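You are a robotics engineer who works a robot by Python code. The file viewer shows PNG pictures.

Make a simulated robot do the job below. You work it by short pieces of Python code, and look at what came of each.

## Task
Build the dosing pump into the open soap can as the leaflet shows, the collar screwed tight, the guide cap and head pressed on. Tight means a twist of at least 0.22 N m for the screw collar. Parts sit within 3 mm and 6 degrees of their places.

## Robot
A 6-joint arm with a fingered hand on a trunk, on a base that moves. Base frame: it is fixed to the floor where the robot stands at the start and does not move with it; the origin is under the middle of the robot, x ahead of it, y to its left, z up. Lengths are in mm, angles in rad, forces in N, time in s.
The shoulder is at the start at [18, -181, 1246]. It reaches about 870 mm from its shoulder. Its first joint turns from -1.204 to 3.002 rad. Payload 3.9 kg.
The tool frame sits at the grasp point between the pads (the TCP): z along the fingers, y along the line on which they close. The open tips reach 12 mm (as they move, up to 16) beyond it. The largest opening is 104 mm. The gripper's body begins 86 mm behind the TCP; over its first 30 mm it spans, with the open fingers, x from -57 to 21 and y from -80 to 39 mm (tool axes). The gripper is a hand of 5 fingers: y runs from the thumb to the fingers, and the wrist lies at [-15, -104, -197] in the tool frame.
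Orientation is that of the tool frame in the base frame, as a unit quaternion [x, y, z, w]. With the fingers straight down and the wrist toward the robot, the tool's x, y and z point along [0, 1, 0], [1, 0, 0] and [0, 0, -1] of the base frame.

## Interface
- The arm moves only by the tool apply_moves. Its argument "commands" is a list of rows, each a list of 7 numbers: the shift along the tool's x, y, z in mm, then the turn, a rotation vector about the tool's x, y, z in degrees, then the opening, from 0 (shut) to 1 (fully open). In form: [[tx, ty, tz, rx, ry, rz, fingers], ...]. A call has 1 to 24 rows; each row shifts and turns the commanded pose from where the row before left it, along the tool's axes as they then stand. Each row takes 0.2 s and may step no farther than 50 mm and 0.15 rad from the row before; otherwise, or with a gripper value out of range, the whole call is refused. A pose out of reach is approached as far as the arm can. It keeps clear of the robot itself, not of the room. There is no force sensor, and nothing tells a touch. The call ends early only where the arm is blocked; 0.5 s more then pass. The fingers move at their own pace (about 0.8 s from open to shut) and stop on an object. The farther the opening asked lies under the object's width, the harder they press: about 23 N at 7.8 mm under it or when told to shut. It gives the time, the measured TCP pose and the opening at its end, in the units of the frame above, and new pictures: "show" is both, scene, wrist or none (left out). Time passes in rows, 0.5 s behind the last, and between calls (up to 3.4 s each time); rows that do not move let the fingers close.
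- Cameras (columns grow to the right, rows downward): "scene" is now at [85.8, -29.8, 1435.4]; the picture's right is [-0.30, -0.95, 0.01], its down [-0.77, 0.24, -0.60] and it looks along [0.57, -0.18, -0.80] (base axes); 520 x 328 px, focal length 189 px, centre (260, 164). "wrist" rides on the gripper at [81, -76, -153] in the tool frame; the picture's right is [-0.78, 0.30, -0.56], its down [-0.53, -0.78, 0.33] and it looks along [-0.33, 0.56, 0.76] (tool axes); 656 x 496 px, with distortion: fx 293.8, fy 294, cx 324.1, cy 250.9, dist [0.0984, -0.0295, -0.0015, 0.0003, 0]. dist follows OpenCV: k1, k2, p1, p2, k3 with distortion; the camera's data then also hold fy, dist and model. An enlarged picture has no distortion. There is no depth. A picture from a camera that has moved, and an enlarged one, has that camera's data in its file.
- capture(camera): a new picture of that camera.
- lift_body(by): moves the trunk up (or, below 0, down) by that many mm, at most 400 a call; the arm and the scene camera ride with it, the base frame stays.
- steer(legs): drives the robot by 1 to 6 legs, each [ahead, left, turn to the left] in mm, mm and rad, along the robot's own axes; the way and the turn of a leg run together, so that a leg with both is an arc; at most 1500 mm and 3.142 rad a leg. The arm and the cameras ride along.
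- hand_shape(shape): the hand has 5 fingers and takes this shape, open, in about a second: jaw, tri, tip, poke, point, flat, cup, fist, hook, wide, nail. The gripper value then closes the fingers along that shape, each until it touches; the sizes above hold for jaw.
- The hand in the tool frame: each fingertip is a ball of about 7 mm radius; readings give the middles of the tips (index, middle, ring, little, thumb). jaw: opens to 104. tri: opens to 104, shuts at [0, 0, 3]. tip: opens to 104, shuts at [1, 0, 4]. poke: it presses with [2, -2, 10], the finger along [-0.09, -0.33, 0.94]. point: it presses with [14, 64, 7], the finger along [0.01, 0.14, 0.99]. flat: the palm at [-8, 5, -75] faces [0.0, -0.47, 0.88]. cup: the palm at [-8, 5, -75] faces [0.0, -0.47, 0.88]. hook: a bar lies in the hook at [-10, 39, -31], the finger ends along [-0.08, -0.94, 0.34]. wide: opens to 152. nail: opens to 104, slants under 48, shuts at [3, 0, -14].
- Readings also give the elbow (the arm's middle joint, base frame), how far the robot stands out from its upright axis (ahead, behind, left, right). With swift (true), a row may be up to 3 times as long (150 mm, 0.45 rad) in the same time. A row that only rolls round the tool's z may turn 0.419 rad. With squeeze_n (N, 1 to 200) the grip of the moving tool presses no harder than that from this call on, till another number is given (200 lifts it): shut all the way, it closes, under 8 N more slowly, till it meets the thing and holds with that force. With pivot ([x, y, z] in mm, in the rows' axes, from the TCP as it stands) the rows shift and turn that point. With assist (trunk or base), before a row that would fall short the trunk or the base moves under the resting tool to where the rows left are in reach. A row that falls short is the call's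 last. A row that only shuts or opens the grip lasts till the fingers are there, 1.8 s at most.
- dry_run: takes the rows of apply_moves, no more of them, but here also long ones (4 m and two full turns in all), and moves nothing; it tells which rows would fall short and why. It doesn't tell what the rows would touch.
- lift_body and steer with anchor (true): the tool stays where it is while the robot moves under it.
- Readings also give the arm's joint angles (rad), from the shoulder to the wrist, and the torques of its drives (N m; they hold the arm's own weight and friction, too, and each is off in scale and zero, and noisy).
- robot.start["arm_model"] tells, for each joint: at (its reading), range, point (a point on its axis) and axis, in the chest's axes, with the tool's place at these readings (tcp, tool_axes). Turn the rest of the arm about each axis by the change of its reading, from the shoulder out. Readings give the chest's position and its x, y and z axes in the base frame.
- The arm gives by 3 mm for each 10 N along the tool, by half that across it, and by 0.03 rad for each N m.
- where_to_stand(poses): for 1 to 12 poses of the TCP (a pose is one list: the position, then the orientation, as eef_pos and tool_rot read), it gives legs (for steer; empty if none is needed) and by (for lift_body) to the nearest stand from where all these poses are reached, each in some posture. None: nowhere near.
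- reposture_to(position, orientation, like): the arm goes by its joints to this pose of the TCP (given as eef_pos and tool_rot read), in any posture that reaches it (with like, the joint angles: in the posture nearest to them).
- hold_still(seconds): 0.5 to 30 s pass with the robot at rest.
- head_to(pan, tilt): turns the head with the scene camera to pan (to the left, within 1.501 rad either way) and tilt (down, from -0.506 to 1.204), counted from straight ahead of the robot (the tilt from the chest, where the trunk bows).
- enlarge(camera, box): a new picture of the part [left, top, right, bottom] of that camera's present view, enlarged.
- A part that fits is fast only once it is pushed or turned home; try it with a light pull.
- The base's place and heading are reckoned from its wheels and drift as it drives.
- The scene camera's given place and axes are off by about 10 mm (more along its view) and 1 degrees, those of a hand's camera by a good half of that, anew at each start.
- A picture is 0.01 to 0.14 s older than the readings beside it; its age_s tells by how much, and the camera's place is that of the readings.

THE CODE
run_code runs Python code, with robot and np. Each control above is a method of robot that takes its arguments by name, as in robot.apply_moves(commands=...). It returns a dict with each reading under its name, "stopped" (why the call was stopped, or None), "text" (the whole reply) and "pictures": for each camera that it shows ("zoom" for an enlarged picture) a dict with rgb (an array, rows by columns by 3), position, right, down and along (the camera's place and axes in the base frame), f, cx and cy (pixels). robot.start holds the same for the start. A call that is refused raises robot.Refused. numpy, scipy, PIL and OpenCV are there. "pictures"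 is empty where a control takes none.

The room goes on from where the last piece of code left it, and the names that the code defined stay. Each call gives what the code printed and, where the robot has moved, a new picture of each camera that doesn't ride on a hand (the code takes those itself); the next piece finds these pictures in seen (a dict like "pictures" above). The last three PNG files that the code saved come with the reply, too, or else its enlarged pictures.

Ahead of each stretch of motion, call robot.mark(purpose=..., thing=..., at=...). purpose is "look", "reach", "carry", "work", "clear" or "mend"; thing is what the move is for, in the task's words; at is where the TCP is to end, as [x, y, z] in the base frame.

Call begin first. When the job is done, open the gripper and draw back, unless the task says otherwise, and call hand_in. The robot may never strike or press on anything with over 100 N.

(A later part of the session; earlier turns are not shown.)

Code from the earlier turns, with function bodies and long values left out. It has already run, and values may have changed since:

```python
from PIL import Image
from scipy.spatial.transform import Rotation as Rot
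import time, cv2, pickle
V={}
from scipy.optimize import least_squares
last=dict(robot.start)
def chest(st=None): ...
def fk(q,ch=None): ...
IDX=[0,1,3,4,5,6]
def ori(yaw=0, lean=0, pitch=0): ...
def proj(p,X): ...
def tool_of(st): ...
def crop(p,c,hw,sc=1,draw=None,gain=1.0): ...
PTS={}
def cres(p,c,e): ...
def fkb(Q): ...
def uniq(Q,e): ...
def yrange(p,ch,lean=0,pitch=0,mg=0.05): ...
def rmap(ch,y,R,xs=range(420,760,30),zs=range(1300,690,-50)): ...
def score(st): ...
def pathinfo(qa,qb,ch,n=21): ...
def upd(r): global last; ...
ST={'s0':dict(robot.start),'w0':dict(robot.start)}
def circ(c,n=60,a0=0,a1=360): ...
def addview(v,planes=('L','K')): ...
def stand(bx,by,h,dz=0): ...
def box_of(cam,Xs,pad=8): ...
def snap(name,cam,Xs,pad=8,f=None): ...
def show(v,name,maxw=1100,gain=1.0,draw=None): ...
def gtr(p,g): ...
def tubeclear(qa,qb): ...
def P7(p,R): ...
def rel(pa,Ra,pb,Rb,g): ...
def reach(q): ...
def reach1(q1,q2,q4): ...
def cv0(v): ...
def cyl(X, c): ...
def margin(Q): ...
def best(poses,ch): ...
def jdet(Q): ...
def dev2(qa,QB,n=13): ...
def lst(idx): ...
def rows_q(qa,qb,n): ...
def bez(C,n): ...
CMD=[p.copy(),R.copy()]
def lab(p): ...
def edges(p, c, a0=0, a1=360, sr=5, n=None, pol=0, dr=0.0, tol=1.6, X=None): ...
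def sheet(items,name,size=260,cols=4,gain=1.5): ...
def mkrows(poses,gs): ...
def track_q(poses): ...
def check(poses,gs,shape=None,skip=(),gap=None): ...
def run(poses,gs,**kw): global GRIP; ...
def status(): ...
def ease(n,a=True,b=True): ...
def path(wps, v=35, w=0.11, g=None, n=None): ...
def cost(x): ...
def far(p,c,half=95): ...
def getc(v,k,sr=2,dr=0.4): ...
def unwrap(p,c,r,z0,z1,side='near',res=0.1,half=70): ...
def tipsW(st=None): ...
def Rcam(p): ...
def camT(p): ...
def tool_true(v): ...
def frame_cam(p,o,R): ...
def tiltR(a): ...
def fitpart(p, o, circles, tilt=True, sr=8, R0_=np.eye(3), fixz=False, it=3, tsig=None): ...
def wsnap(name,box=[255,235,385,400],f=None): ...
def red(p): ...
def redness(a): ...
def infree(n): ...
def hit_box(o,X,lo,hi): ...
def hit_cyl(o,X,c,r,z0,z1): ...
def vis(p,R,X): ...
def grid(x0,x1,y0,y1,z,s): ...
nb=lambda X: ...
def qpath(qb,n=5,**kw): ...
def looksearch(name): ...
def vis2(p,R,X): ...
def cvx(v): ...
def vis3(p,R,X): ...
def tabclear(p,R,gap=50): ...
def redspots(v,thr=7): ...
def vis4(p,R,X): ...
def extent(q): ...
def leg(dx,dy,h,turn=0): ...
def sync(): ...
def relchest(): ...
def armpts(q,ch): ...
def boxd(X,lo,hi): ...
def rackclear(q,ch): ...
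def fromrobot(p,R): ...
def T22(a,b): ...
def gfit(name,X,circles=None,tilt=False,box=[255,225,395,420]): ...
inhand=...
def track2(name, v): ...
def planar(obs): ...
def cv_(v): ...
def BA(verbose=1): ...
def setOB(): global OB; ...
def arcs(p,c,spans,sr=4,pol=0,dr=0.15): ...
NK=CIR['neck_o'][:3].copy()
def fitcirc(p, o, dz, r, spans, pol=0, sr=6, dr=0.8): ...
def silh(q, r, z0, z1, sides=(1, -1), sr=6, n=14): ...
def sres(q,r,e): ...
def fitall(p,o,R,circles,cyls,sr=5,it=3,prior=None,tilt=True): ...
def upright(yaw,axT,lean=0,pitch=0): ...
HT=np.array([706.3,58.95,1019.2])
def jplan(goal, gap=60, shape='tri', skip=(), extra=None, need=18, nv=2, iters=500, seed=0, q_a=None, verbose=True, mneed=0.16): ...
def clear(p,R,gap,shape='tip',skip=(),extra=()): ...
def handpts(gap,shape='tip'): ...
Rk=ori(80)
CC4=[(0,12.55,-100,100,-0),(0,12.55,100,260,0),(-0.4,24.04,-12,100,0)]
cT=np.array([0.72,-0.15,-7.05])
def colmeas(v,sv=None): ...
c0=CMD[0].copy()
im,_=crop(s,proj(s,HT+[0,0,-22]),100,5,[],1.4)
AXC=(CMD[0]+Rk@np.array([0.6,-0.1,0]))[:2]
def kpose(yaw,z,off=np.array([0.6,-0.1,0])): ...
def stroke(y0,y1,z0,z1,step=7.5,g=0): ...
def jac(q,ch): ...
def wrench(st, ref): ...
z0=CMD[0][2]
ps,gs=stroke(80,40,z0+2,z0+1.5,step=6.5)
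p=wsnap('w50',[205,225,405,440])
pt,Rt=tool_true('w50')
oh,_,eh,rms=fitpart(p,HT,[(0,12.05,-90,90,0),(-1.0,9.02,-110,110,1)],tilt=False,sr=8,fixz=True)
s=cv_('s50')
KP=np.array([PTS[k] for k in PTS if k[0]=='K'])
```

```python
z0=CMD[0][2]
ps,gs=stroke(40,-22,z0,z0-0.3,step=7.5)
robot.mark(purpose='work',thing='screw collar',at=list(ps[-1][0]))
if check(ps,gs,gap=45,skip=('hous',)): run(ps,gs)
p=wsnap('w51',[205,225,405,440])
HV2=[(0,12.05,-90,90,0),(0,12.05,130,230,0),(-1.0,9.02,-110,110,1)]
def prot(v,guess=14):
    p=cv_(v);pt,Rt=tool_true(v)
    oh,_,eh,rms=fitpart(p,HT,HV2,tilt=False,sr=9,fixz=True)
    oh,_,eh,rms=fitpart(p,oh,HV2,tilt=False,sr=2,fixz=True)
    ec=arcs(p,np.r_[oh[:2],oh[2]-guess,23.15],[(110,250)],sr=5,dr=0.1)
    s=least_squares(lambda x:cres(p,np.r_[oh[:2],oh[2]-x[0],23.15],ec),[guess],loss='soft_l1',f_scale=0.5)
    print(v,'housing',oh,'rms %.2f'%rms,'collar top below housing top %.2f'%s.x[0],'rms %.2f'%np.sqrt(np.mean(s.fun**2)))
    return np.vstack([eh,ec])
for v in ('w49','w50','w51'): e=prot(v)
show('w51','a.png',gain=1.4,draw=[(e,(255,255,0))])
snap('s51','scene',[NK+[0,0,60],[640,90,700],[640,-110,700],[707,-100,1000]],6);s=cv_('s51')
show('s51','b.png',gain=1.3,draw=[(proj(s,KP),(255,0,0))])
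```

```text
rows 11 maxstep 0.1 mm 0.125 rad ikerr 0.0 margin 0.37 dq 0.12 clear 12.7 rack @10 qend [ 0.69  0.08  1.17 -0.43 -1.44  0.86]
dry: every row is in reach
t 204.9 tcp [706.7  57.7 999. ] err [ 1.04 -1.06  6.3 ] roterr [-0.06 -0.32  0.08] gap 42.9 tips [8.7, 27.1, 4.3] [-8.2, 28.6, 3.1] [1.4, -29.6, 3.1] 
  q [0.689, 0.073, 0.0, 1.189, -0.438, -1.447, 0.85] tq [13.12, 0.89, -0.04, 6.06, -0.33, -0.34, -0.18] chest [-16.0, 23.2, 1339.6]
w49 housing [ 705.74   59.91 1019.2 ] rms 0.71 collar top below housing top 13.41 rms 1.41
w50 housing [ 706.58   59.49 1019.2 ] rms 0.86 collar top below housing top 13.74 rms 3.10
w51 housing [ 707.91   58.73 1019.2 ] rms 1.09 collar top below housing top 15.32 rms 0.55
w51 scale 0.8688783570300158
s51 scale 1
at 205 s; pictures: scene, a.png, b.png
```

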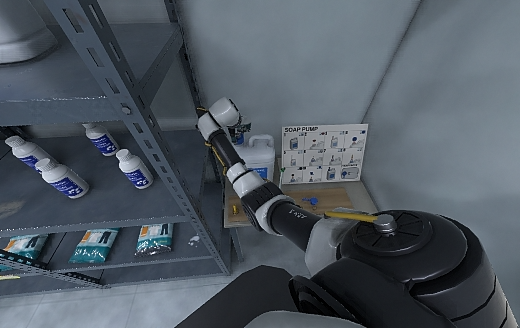

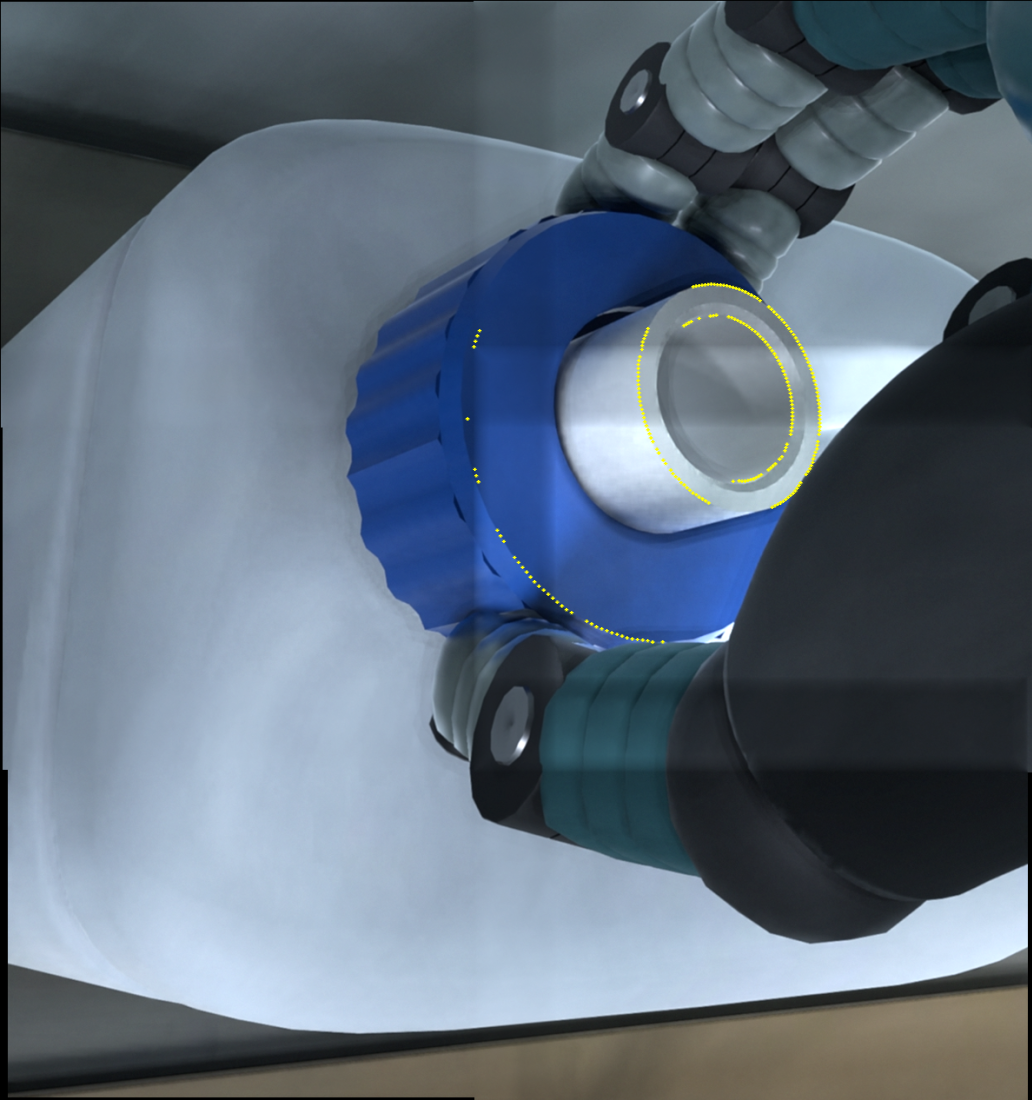

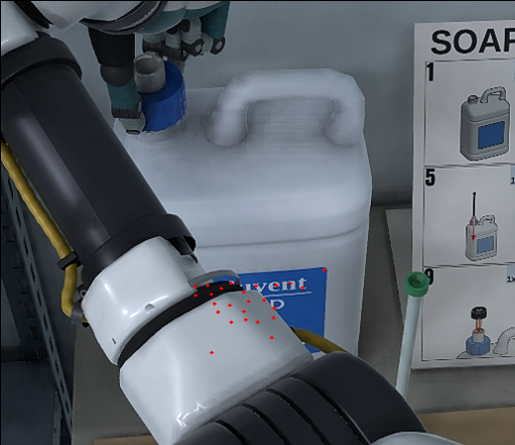

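```python
def curyaw(): return np.degrees(np.arctan2(CMD[1][1,1],CMD[1][0,1]))
def regrip(ztop,y1=80,sq=14,g=0.66):
    y0=curyaw();zc=ztop-7-1.2;pa=np.r_[AXC,zc]
    ps=[(np.r_[CMD[0][:2],(CMD[0][2]+zc)/2],CMD[1]),(pa,CMD[1]),(pa,CMD[1])];gs=[0.45,g,g]
    n=int(np.ceil(abs(y1-y0)/15))+2
    ps+=[(pa,ori(y0+(y1-y0)*t)) for t in ease(n)];gs+=[g]*n
    ps+=[kpose(y1,zc)]*2;gs+=[0.56,0]
    robot.mark(purpose='work',thing='screw collar',at=list(pa))
    if check(ps,gs,skip=('hous',),gap=66): run(ps,gs,squeeze_n=sq)
    return zc
zc=regrip(1004.2)
p=wsnap('w52',[205,225,405,440]);e=prot('w52',15)
show('w52','a.png',gain=1.4,draw=[(e,(255,255,0))])
snap('s52','scene',[NK+[0,0,60],NK-[0,0,35]],12);s=cv_('s52');im,_=crop(s,proj(s,HT+[0,0,-22]),100,5,[],1.4);Image.fromarray(im).save('b.png')
```

```text
rows 14 maxstep 1.8 mm 0.267 rad ikerr 0.0 margin 0.37 dq 0.28 clear 5.8 handle @12 qend [ 0.87  0.39  0.96  0.82 -1.53 -1.01]
dry: every row is in reach
t 209.3 tcp [704.1  58.6 996.3] err [-2.3  -0.75  0.3 ] roterr [-0.01 -0.11  0.02] gap 42.8 tips [8.9, 27.0, 3.7] [-8.9, 28.8, 3.9] [0.0, -30.0, 3.6] 
  q [0.85, 0.387, 0.0, 1.012, 0.817, -1.541, -0.986] tq [17.32, 7.27, -0.13, 9.4, -0.04, 0.62, -0.13] chest [-15.8, 23.3, 1339.4]
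w52 housing [ 707.13   59.5  1019.2 ] rms 0.66 collar top below housing top 15.13 rms 2.10
w52 scale 0.8688783570300158
at 209 s; pictures: scene, a.png, b.png
```

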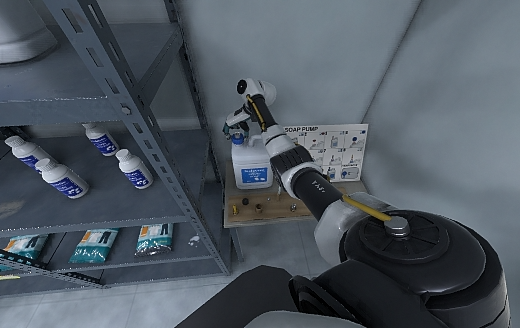

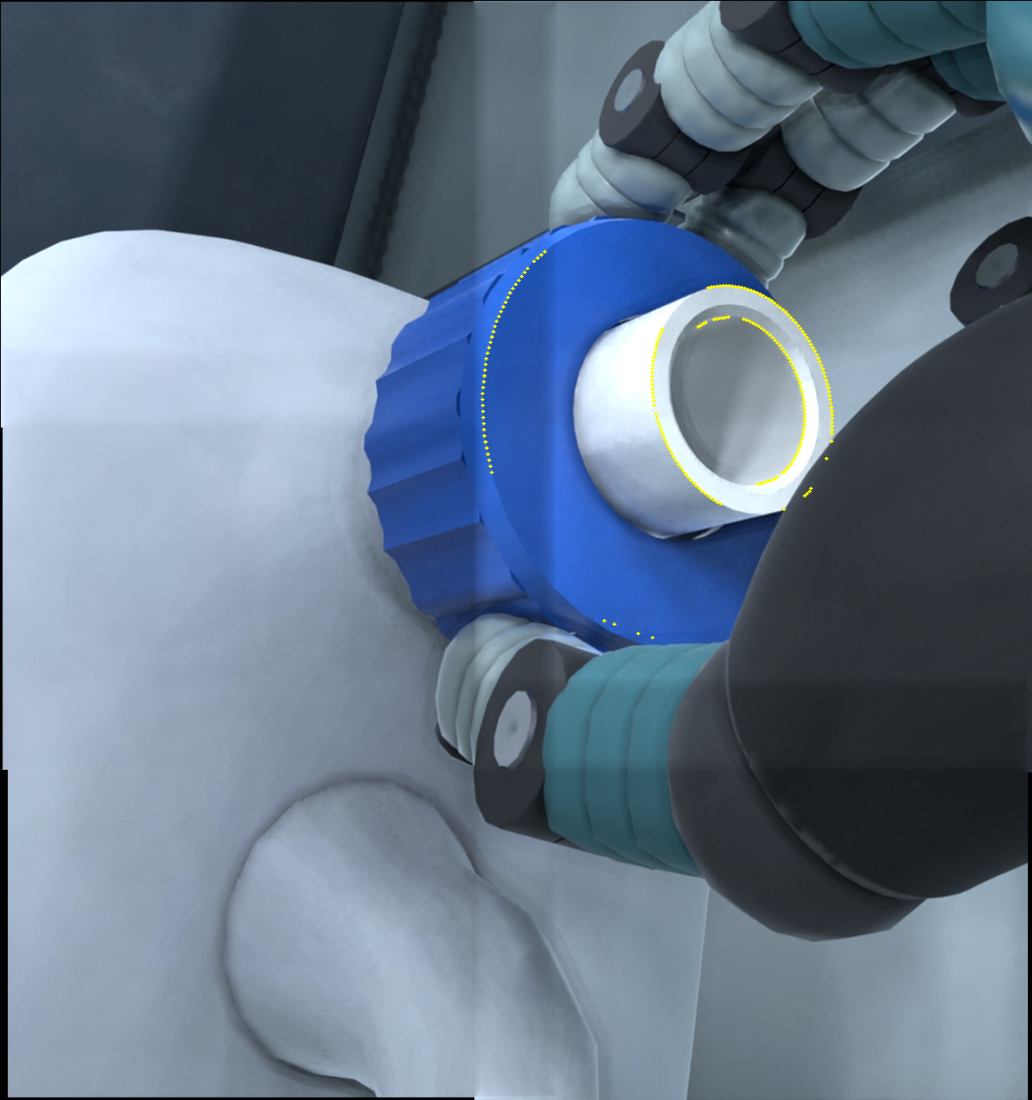

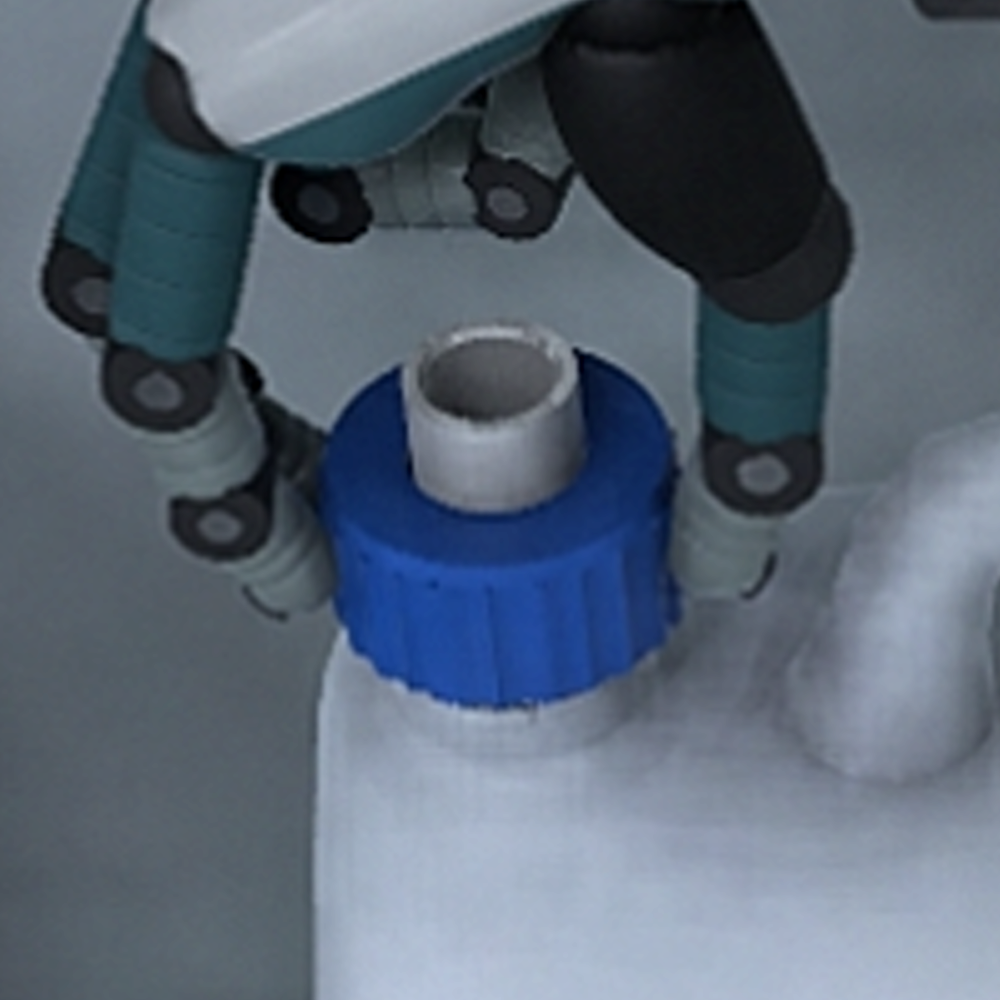

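```python
def turn(y1=-23,press=2.0,step=8.0,sq=None):
    y0=curyaw();z0=CMD[0][2]
    n=int(np.ceil(abs(y1-y0)/step))+2;s=ease(n)
    ps=[kpose(y0+(y1-y0)*t,z0-press*min(1,(i+1)/3)-6*(y0-y1)/360*t) for i,t in enumerate(s)]
    robot.mark(purpose='work',thing='screw collar',at=list(ps[-1][0]))
    if check(ps,[0]*n,gap=45,skip=('hous',)): run(ps,[0]*n,**({'squeeze_n':sq} if sq else {}))
def cancheck(v):
    snap(v,'scene',[NK+[0,0,60],[640,90,700],[640,-110,700],[707,-100,1000]],6);s=cv_(v);show(v,'b.png',gain=1.3,draw=[(proj(s,KP),(255,0,0))])
AXC=AXC+[0.5,0]
turn()
p=wsnap('w53',[205,225,405,440]);e=prot('w53',17)
regrip(1019.2-16.9,y1=83,g=0.64)
p=wsnap('w54',[205,225,405,440]);e=prot('w54',17)
show('w54','a.png',gain=1.4,draw=[(e,(255,255,0))]);cancheck('s54')
```

```text
rows 15 maxstep 0.9 mm 0.142 rad ikerr 0.0 margin 0.37 dq 0.16 clear 12.0 rack @14 qend [ 0.7   0.07  1.16 -0.44 -1.44  0.87]
dry: every row is in reach
t 212.7 tcp [705.9  59.1 996.1] err [-0.25  0.34  3.82] roterr [-0.1  -0.48 -0.  ] gap 41.7 tips [8.9, 27.0, 3.7] [-8.1, 29.3, 3.3] [1.3, -29.2, 3.3] 
  q [0.689, 0.066, 0.0, 1.182, -0.456, -1.447, 0.873] tq [14.77, 3.9, -0.23, 7.73, -1.2, -0.84, -0.31] chest [-14.2, 25.0, 1340.1]
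w53 housing [ 706.85   59.02 1019.2 ] rms 1.05 collar top below housing top 17.39 rms 4.93
rows 15 maxstep 1.1 mm 0.241 rad ikerr 0.0 margin 0.36 dq 0.26 clear 3.8 handle @13 qend [ 0.89  0.39  0.92  0.83 -1.54 -1.08]
dry: every row is in reach
t 218.2 tcp [705.6  58.7 996.3] err [-1.3  -0.68  2.2 ] roterr [ 0.    0.   -0.22] gap 42.1 tips [8.9, 27.0, 3.7] [-8.6, 27.8, 3.2] [0.0, -30.3, 3.0] 
  q [0.89, 0.384, 0.0, 0.939, 0.824, -1.55, -1.056] tq [17.49, 6.15, -0.04, 8.88, 0.13, 0.73, -0.14] chest [-15.6, 22.9, 1340.1]
w54 housing [ 704.87   58.82 1019.2 ] rms 1.37 collar top below housing top 15.70 rms 0.58
w54 scale 0.8688783570300158
s54 scale 1
at 218 s; pictures: scene, a.png, b.png
```

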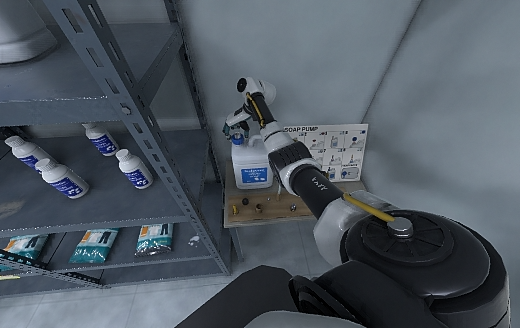

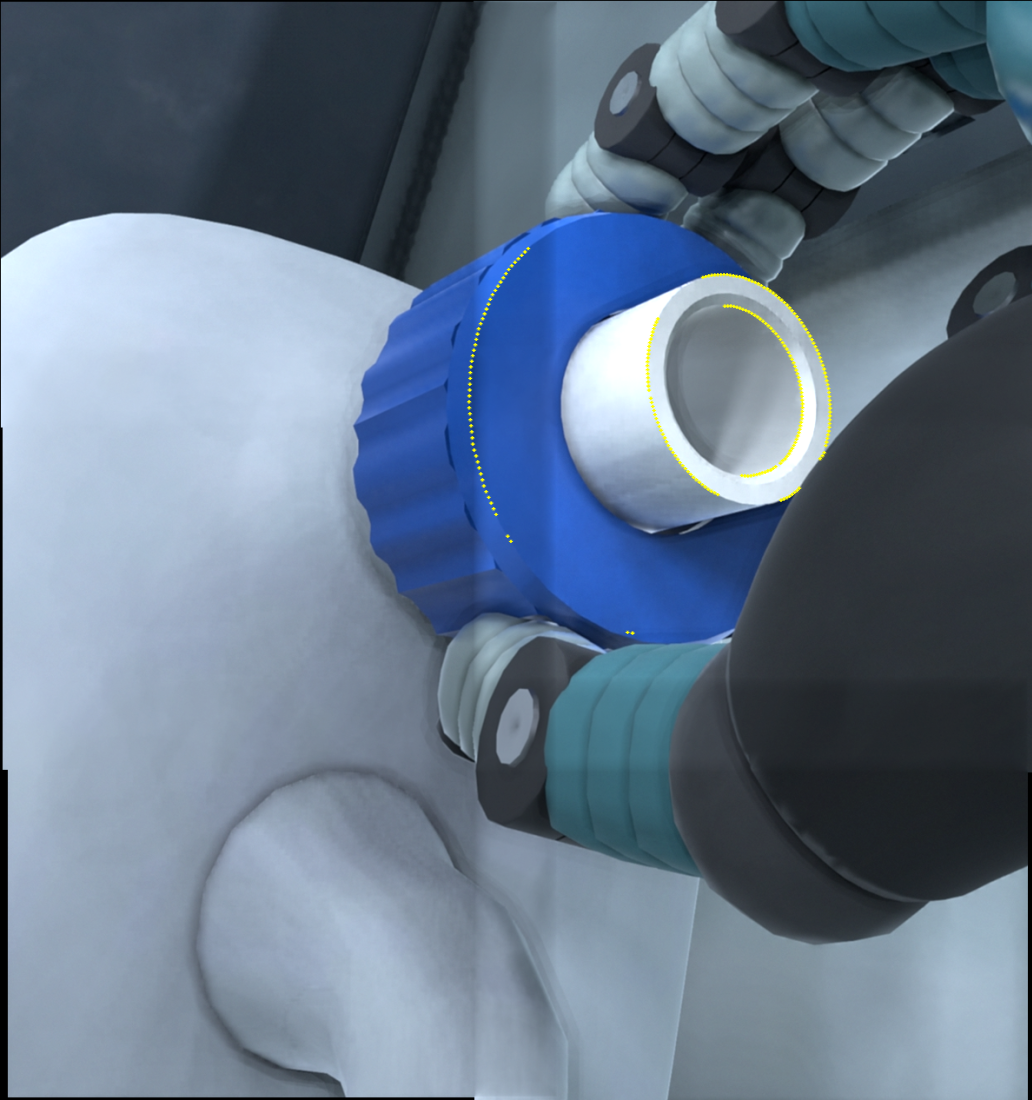

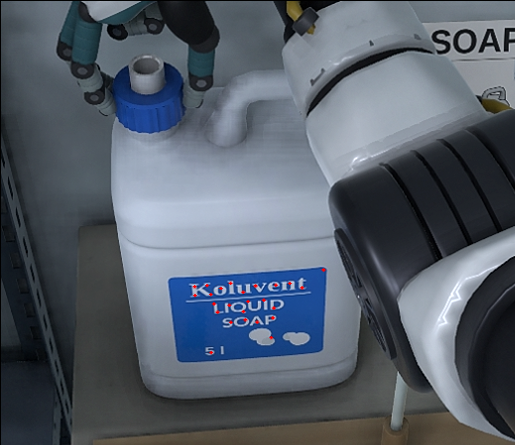

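```python
def sprot(v,guess,dbg=None):
    s=cv_(v)
    oh,_,e1,r1=fitpart(s,HT,[(0,12.05,-80,80,0),(-0.3,9.6,110,250,1)],tilt=False,sr=5,fixz=True)
    c=np.r_[oh[:2],oh[2]-guess,12.55]
    e2=arcs(s,c,[(125,235)],sr=2.5,pol=-1,dr=0)
    f=least_squares(lambda x:cres(s,np.r_[oh[0],oh[1]+x[1],oh[2]-x[0],12.55],e2),[guess,0],loss='soft_l1',f_scale=0.3)
    c=np.r_[oh[:2],oh[2]-f.x[0]-0.4,24.04]
    e3=arcs(s,c,[(-75,-40),(40,75)],sr=2,pol=1,dr=0)
    g=least_squares(lambda x:cres(s,np.r_[oh[0],oh[1]+x[1],oh[2]-x[0]-0.4,24.04],e3),[guess,0],loss='soft_l1',f_scale=0.3)
    print(v,oh,'hole',f.x,'rim',g.x)
    im,_=crop(s,proj(s,HT+[0,0,-20]),60,4,[(e1,(255,0,255)),(e2,(255,255,0)),(e3,(0,255,0))],1.4);return im
Image.fromarray(np.hstack([sprot('s49',13.4),sprot('s52',15),sprot('s54',16.5)])).save('a.png')
for v in ['w48','w49','w50','w51','w52','w53','w54']: print(v,ST[v]['joint torques'])
```

```text
s49 [ 707.64   58.58 1019.2 ] hole [11.78  0.62] rim [11.51  0.51]
s52 [ 707.39   58.36 1019.2 ] hole [13.11  0.8 ] rim [12.99  0.56]
s54 [ 708.02   59.29 1019.2 ] hole [15.04 -0.16] rim [14.92 -0.22]
w48 [17.19, 6.54, -0.07, 9.11, 0.09, 0.53, -0.08]
w49 [11.72, 4.97, -0.2, 4.03, -0.59, 0.09, -0.29]
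w50 [11.53, 5.12, 0.1, 5.18, -0.45, -0.85, -0.17]
w51 [13.12, 0.89, -0.04, 6.06, -0.33, -0.34, -0.18]
w52 [17.32, 7.27, -0.13, 9.4, -0.04, 0.62, -0.13]
w53 [14.77, 3.9, -0.23, 7.73, -1.2, -0.84, -0.31]
w54 [17.49, 6.15, -0.04, 8.88, 0.13, 0.73, -0.14]
at 218 s; pictures: a.png
```

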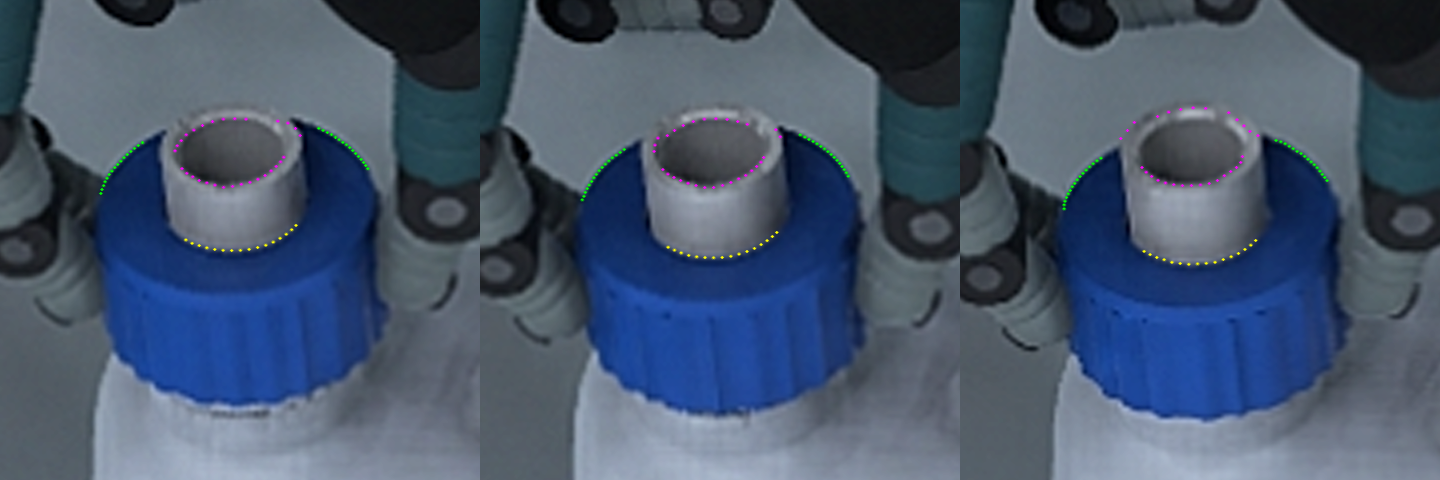

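```python
PR=16.2
def twist(): 
    p_,R_=tool_of(last);return np.degrees(Rot.from_matrix(R_@CMD[1].T).as_rotvec())[2]
def cycle(y1=82,g=0.63):
    global PR
    y0=curyaw();turn(press=1.5);PR+=5*(y0-curyaw())/360
    if twist()>0.45: print('twist',twist());return False
    regrip(1019.2-PR,y1=y1,g=g);return True
for i in range(2):
    if not cycle(): break
p=wsnap('w55',[205,225,405,440]);e=prot('w55',PR);print(PR)
show('w55','a.png',gain=1.4,draw=[(e,(255,255,0))]);cancheck('s55')
Image.fromarray(np.hstack([sprot('s54',15),sprot('s55',PR-1.2)])).save('c.png')
```

```text
rows 16 maxstep 0.6 mm 0.135 rad ikerr 0.0 margin 0.36 dq 0.16 clear 12.0 rack @15 qend [ 0.69  0.07  1.15 -0.44 -1.43  0.88]
dry: every row is in reach
t 221.9 tcp [705.1  59.5 992.9] err [-1.05  0.74  2.07] roterr [ 0.03 -0.25 -0.1 ] gap 42.3 tips [9.3, 28.0, 4.3] [-8.4, 29.2, 3.0] [1.6, -29.1, 2.4] 
  q [0.688, 0.066, 0.0, 1.18, -0.452, -1.45, 0.874] tq [14.16, 1.46, 0.15, 7.36, -0.77, -0.74, -0.25] chest [-13.5, 24.5, 1339.0]
rows 14 maxstep 1.4 mm 0.275 rad ikerr 0.0 margin 0.36 dq 0.29 clear 3.7 handle @12 qend [ 0.88  0.39  0.94  0.83 -1.54 -1.05]
dry: every row is in reach
t 226.8 tcp [705.5  59.7 993.8] err [-1.4   0.33  0.47] roterr [-0.12 -0.11 -0.02] gap 40.7 tips [9.9, 26.2, 4.2] [-7.9, 27.5, 5.0] [-0.1, -31.2, 3.4] 
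  q [0.876, 0.384, 0.0, 0.96, 0.82, -1.543, -1.037] tq [17.51, 7.43, -0.11, 8.43, -0.32, 0.17, -0.15] chest [-13.9, 24.3, 1339.0]
rows 16 maxstep 0.6 mm 0.134 rad ikerr 0.0 margin 0.36 dq 0.15 clear 12.0 rack @15 qend [ 0.69  0.07  1.17 -0.44 -1.44  0.87]
dry: every row is in reach
t 230.8 tcp [706.4  58.3 992.2] err [ 0.25 -0.46  2.12] roterr [-0.06 -0.32 -0.1 ] gap 39.6 tips [9.9, 26.9, 5.1] [-7.9, 27.5, 5.0] [1.4, -29.9, 3.0] 
  q [0.689, 0.068, 0.0, 1.173, -0.456, -1.445, 0.874] tq [15.63, 0.86, -0.04, 7.88, -0.71, -0.21, -0.19] chest [-13.6, 24.5, 1339.0]
rows 14 maxstep 1.1 mm 0.275 rad ikerr 0.0 margin 0.36 dq 0.29 clear 3.0 handle @12 qend [ 0.88  0.39  0.94  0.83 -1.54 -1.05]
dry: every row is in reach
t 235.6 tcp [705.   60.  994.2] err [-1.9   0.63  2.33] roterr [-0.22  0.13 -0.15] gap 42.9 tips [9.3, 28.6, 3.9] [-9.5, 27.9, 2.7] [1.1, -30.3, 3.0] 
  q [0.876, 0.382, 0.0, 0.962, 0.815, -1.546, -1.031] tq [18.01, 4.66, -0.11, 9.21, 0.27, 0.88, -0.15] chest [-14.3, 23.5, 1340.9]
w55 housing [ 706.6    58.59 1019.2 ] rms 1.03 collar top below housing top 19.72 rms 1.34
19.130555555555553
w55 scale 0.8688783570300158
s55 scale 1
s54 [ 708.02   59.29 1019.2 ] hole [15.04 -0.16] rim [14.92 -0.22]
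s55 [ 705.61   57.16 1019.2 ] hole [16.32  1.88] rim [16.29  1.75]
at 236 s; pictures: scene, a.png, b.png, c.png
```

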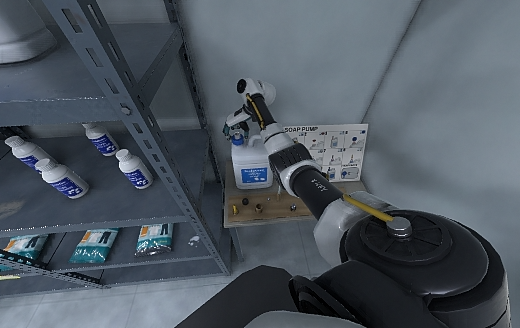

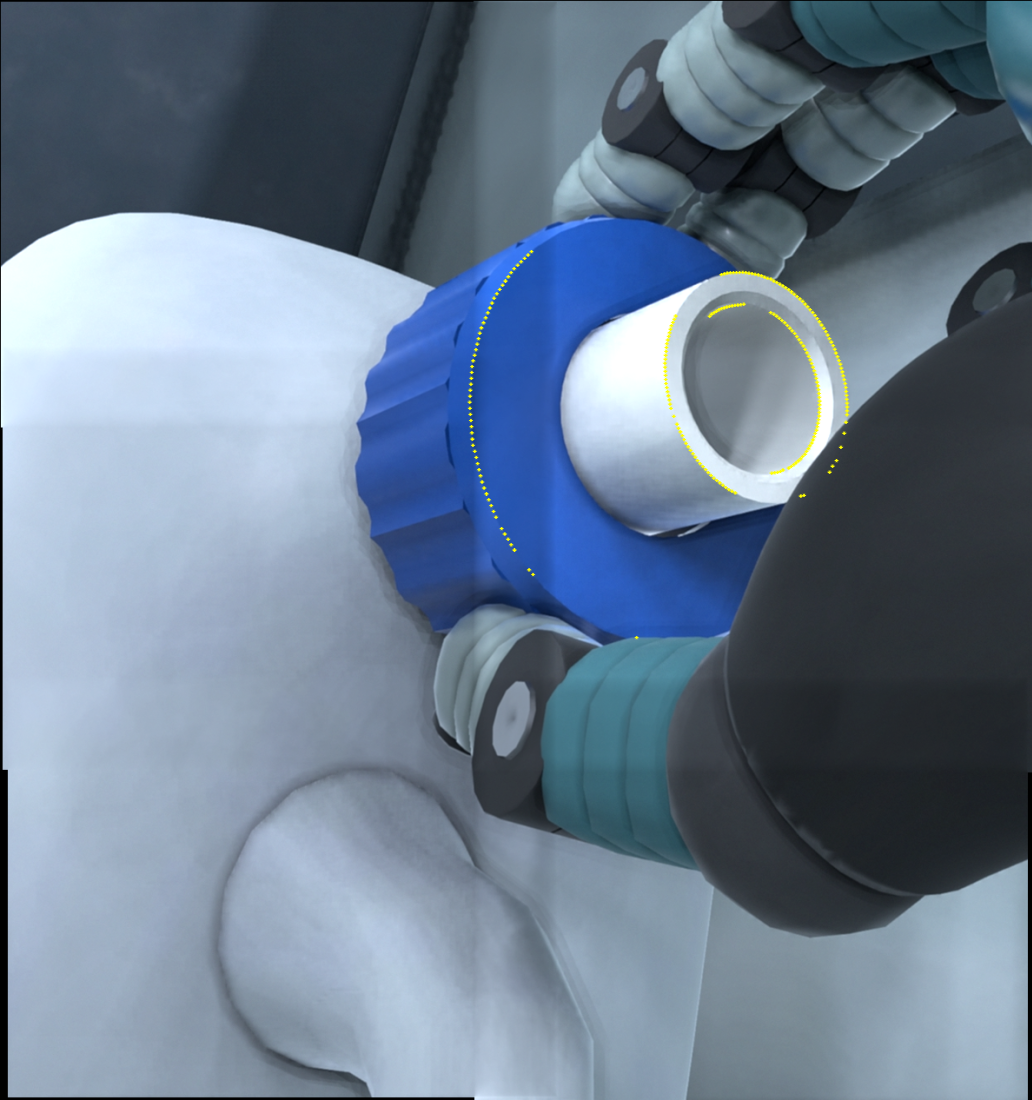

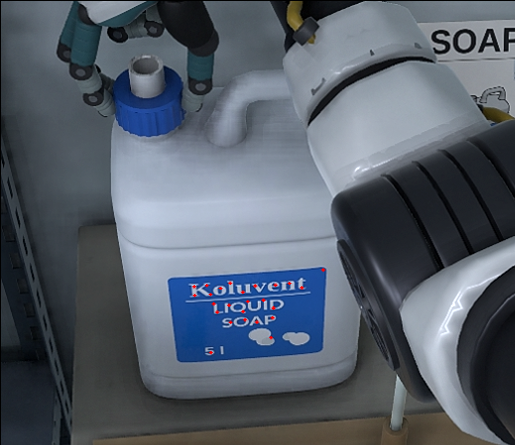

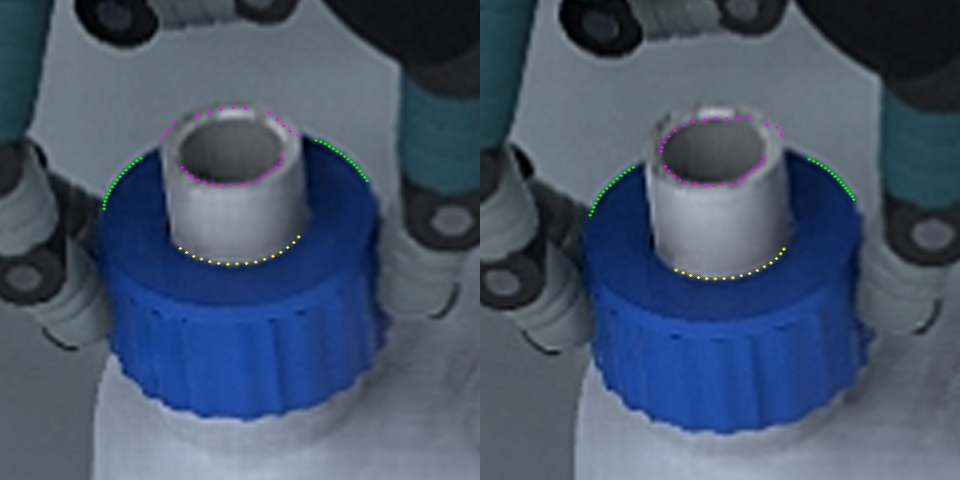

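```python
PR=19.3-0.7
for i in range(2):
    if not cycle(y1=79,g=0.61): break
PR+=0.7
p=wsnap('w56',[205,225,405,440]);e=prot('w56',PR);print(PR)
show('w56','a.png',gain=1.4,draw=[(e,(255,255,0))]);cancheck('s56')
Image.fromarray(np.hstack([sprot('s55',16.3),sprot('s56',19.5)])).save('c.png')
```

```text
rows 16 maxstep 0.6 mm 0.134 rad ikerr 0.0 margin 0.36 dq 0.15 clear 11.7 handle @0 qend [ 0.69  0.07  1.16 -0.44 -1.43  0.88]
dry: every row is in reach
t 239.3 tcp [706.9  60.9 991.6] err [0.75 2.14 2.98] roterr [-0.06 -0.32 -0.1 ] gap 42.0 tips [9.3, 28.6, 3.9] [-8.4, 28.5, 4.7] [1.8, -29.1, 3.3] 
  q [0.689, 0.066, 0.0, 1.171, -0.454, -1.442, 0.878] tq [14.68, 4.38, -0.19, 6.79, -1.15, -0.56, -0.21] chest [-15.9, 25.0, 1339.6]
rows 14 maxstep 1.3 mm 0.267 rad ikerr 0.0 margin 0.37 dq 0.29 clear 3.5 handle @12 qend [ 0.86  0.39  0.96  0.82 -1.51 -1.  ]
dry: every row is in reach
t 243.8 tcp [704.8  58.5 991.8] err [-2.1  -0.84  0.86] roterr [-0.13 -0.1  -0.14] gap 43.8 tips [9.3, 28.6, 3.9] [-8.0, 27.8, 4.2] [1.1, -30.1, 2.5] 
  q [0.845, 0.386, 0.0, 1.005, 0.81, -1.524, -0.974] tq [17.36, 6.69, -0.3, 9.12, -0.03, 0.72, -0.14] chest [-14.7, 23.2, 1340.4]
rows 15 maxstep 0.6 mm 0.140 rad ikerr 0.0 margin 0.36 dq 0.16 clear 11.2 can @14 qend [ 0.69  0.07  1.15 -0.44 -1.43  0.88]
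dry: every row is in reach
t 247.2 tcp [705.3  58.9 991.3] err [-0.85  0.14  3.56] roterr [-0.13 -0.22 -0.26] gap 42.0 tips [9.3, 28.6, 3.9] [-8.0, 27.8, 4.2] [0.7, -28.3, 2.9] 
  q [0.684, 0.066, 0.0, 1.176, -0.457, -1.445, 0.88] tq [15.41, 2.5, -0.15, 8.26, -1.14, -0.91, -0.22] chest [-13.9, 24.3, 1339.9]
rows 14 maxstep 1.1 mm 0.267 rad ikerr 0.0 margin 0.36 dq 0.28 clear 3.0 handle @12 qend [ 0.85  0.39  0.98  0.82 -1.51 -0.99]
dry: every row is in reach
t 251.8 tcp [705.7  59.6 991.3] err [-1.2   0.26  1.77] roterr [ 0.14  0.22 -0.25] gap 43.0 tips [9.0, 27.5, 3.7] [-8.0, 27.6, 3.9] [0.6, -32.0, 3.2] 
  q [0.846, 0.384, 0.0, 1.005, 0.812, -1.524, -0.972] tq [16.91, 7.02, -0.19, 8.43, -0.15, 0.7, -0.13] chest [-14.7, 23.3, 1340.1]
w56 housing [ 707.36   59.38 1019.2 ] rms 0.76 collar top below housing top 23.52 rms 3.20
22.175
w56 scale 0.8688783570300158
s56 scale 1
s55 [ 705.61   57.16 1019.2 ] hole [16.32  1.89] rim [16.29  1.75]
s56 [ 707.86   59.11 1019.2 ] hole [21.48 -0.15] rim [21.36 -0.16]
at 252 s; pictures: scene, a.png, b.png, c.png
```

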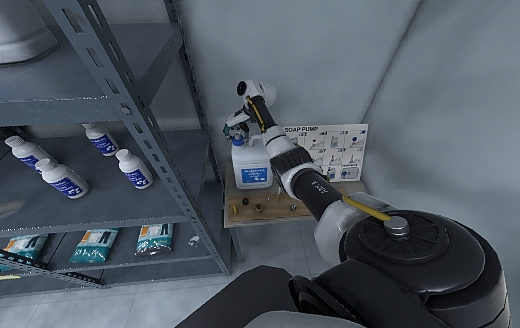

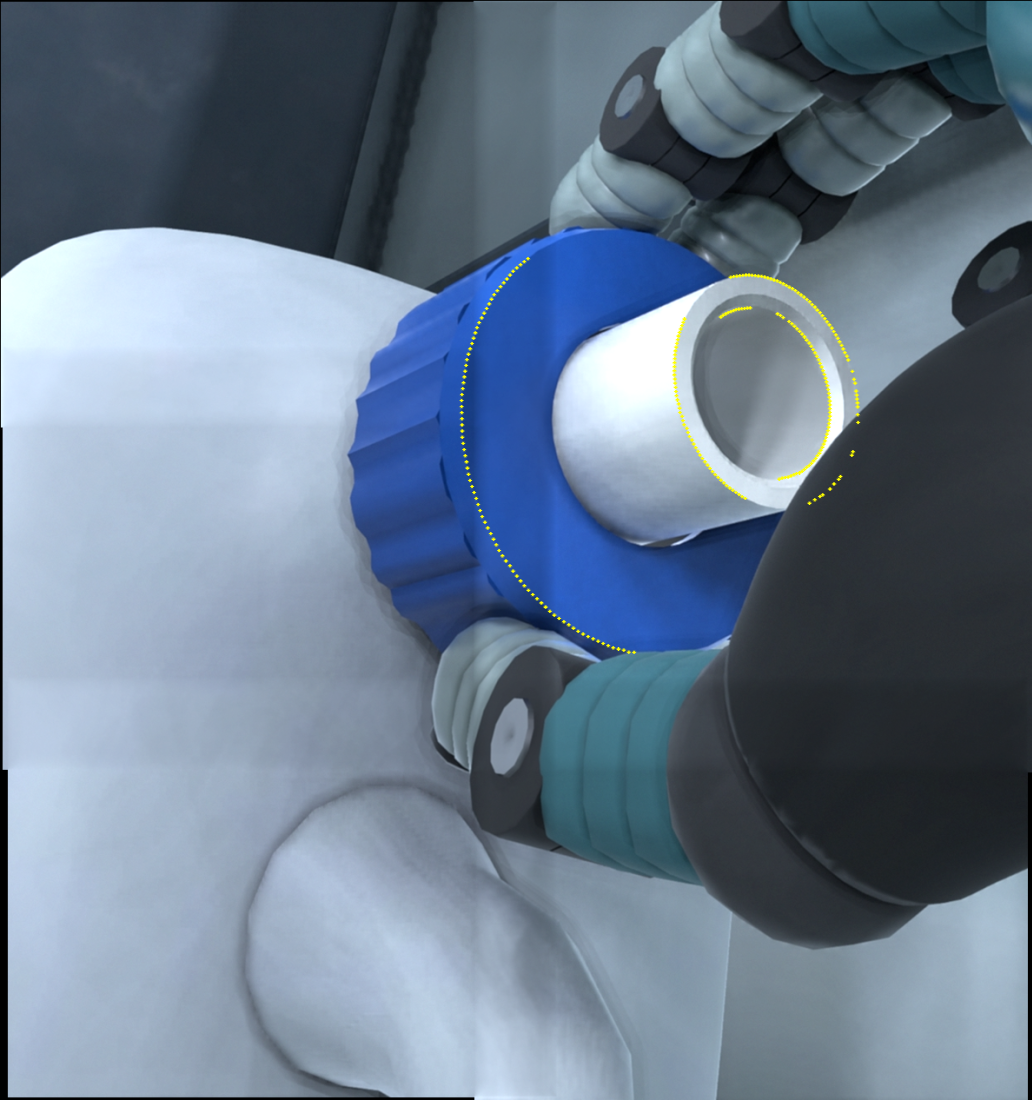

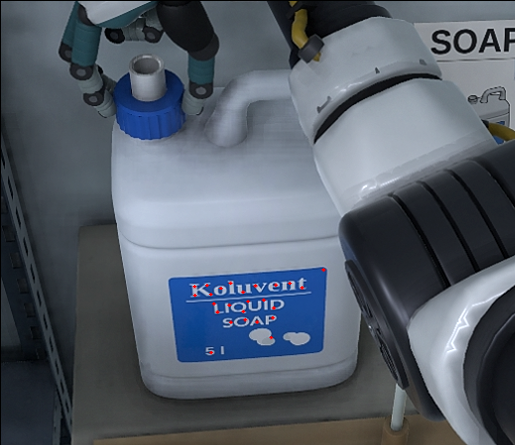

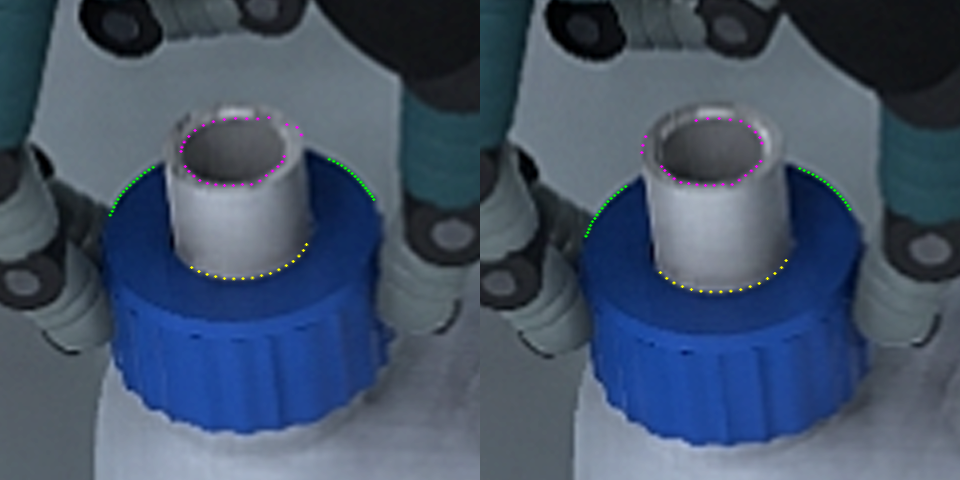

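```python
CANP=[PTS['K0'],PTS['K9'],PTS['K11'],PTS['K24'],PTS['K7'],PTS['K3'],PTS['K13']]
REFS=cv_('s42b')
def canshift(v):
    snap(v,'scene',[NK+[0,0,60],[640,90,700],[640,-110,700],[707,-100,1000]],6);s=cv_(v);out=[]
    A=cv2.cvtColor(REFS['rgb'],cv2.COLOR_RGB2GRAY).astype(np.float32);B=cv2.cvtColor(s['rgb'],cv2.COLOR_RGB2GRAY).astype(np.float32)
    for X in CANP:
        a=np.round(proj(REFS,X)).astype(int);b=np.round(proj(s,X)).astype(int);h=11;w=45
        T=A[a[1]-h:a[1]+h+1,a[0]-h:a[0]+h+1];W=B[b[1]-w:b[1]+w+1,b[0]-w:b[0]+w+1]
        r=cv2.matchTemplate(W,T,cv2.TM_CCOEFF_NORMED);j=np.unravel_index(r.argmax(),r.shape)
        if r.max()>0.85: out.append((j[1]-(w-h),j[0]-(w-h)))
    return np.array(out)
def seg(y1,v,press=0,sq=20):
    y0=curyaw();z0=CMD[0][2];n=int(np.ceil(abs(y1-y0)/7))+1
    ps=[kpose(y0+(y1-y0)*t,z0-press*min(1,(i+1)/2)-5*(y0-y1)/360*t) for i,t in enumerate(ease(n))]
    robot.mark(purpose='work',thing='screw collar',at=list(ps[-1][0]))
    r=run(ps,[0]*n,squeeze_n=sq);wsnap('w'+v,[205,225,405,440]);d=canshift('s'+v);print(v,'yaw %.0f twist %.2f'%(curyaw(),twist()),'can px',d.tolist())
    return (not r['stopped']) and twist()<0.35 and len(d)>0 and np.abs(np.median(d,0)).max()<5
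print(canshift('s56b'))
for i,y in enumerate((54,29,3,-23)):
    v='57_%d'%i
    if not seg(y,v,press=2 if i==0 else 0): break
show('w'+v,'a.png',gain=1.4);show('s'+v,'b.png',gain=1.3,draw=[(proj(cv_('s'+v),KP),(255,0,0))])
```

```text
[[ 1  0]
 [ 0  1]
 [ 0  1]
 [ 0  1]
 [ 0  0]
 [ 1 -1]
 [ 0  1]]
t 253.2 tcp [705.8  60.1 990.9] err [-1.04  1.02  3.72] roterr [-0.04 -0.11 -0.  ] gap 39.3 tips [9.8, 25.8, 3.6] [-9.2, 26.9, 4.1] [0.0, -29.7, 3.7] 
  q [0.675, 0.356, 0.0, 1.279, 0.6, -1.393, -0.475] tq [14.42, 9.74, -0.06, 7.74, -0.92, 0.19, -0.2] chest [-15.5, 24.3, 1340.0]
57_0 yaw 54 twist -0.00 can px [[-1, 0], [0, 0], [-1, 1], [-1, -1], [0, -1], [0, 1]]
t 254.5 tcp [705.7  60.9 991.1] err [-0.97  2.02  4.27] roterr [ 0.08 -0.31  0.07] gap 39.2 tips [9.1, 26.9, 4.1] [-9.8, 27.9, 3.5] [0.0, -29.7, 3.7] 
  q [0.604, 0.267, 0.0, 1.381, 0.25, -1.335, -0.017] tq [13.78, 8.22, -0.12, 6.96, -1.02, -0.34, -0.18] chest [-15.4, 24.5, 1340.0]
57_1 yaw 29 twist 0.07 can px [[0, 0], [0, 0], [-1, 0], [0, -1]]
t 255.8 tcp [706.2  60.7 990.8] err [-0.22  1.94  4.33] roterr [ 0.09 -0.24 -0.  ] gap 39.2 tips [9.1, 26.9, 4.1] [-9.8, 27.9, 3.5] [0.0, -29.7, 3.7] 
  q [0.614, 0.154, 0.0, 1.333, -0.141, -1.354, 0.429] tq [13.06, 4.49, -0.08, 7.07, -0.98, -1.09, -0.24] chest [-14.8, 24.7, 1339.6]
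57_2 yaw 3 twist -0.00 can px [[-1, 0]]
t 257.0 tcp [705.9  59.4 990. ] err [-0.25  0.64  3.89] roterr [ 0.06 -0.51  0.16] gap 39.1 tips [9.1, 26.9, 4.1] [-9.8, 27.9, 3.5] [0.0, -29.7, 3.7] 
  q [0.684, 0.066, 0.0, 1.176, -0.452, -1.436, 0.876] tq [14.08, 2.35, -0.25, 6.81, -0.94, -1.8, -0.27] chest [-12.8, 25.0, 1340.8]
57_3 yaw -23 twist 0.16 can px [[0, 0], [-1, 0], [0, 0]]
w57_3 scale 0.8688783570300158
s57_3 scale 1
at 257 s; pictures: scene, a.png, b.png
```

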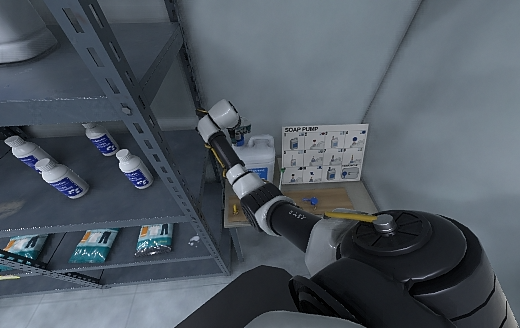

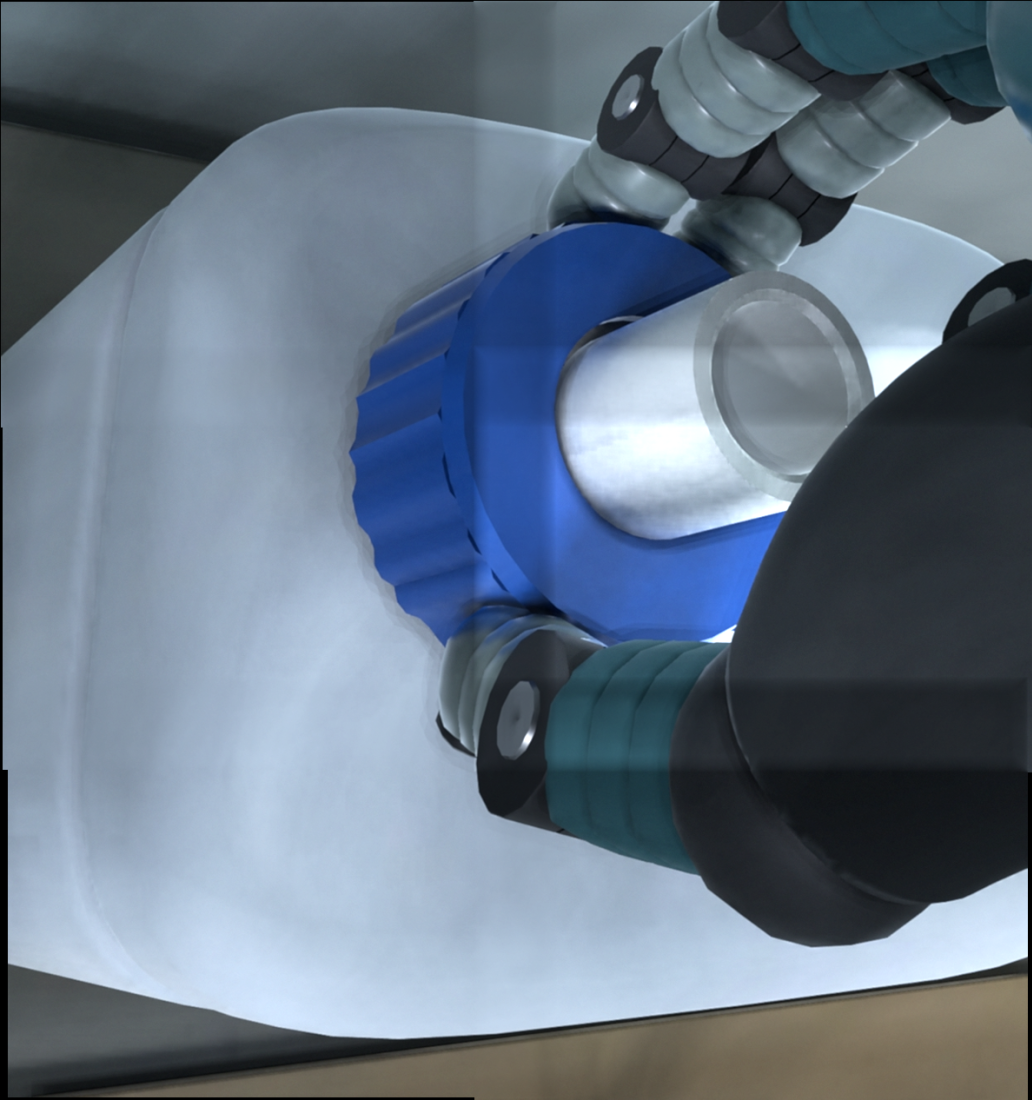

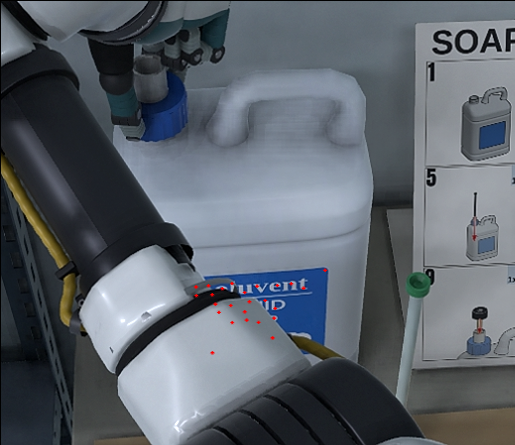

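```python
def ribs(vs,name='a.png'):
    ims=[]
    for v in vs:
        im=V[v]['rgb'][250:800,380:700].astype(np.float32);b=im[...,2];im=np.clip(im*200/np.percentile(b[150:400,40:130],90),0,255).astype(np.uint8).copy()
        for y in range(0,550,50): cv2.line(im,(0,y),(12,y),(255,0,0),1)
        cv2.putText(im,v,(15,15),0,0.5,(255,0,0),1);ims.append(im)
    Image.fromarray(np.hstack(ims)).save(name)
ribs(['w56','w57_0','w57_1','w57_2','w57_3'])
```

```text
at 257 s; pictures: a.png
```

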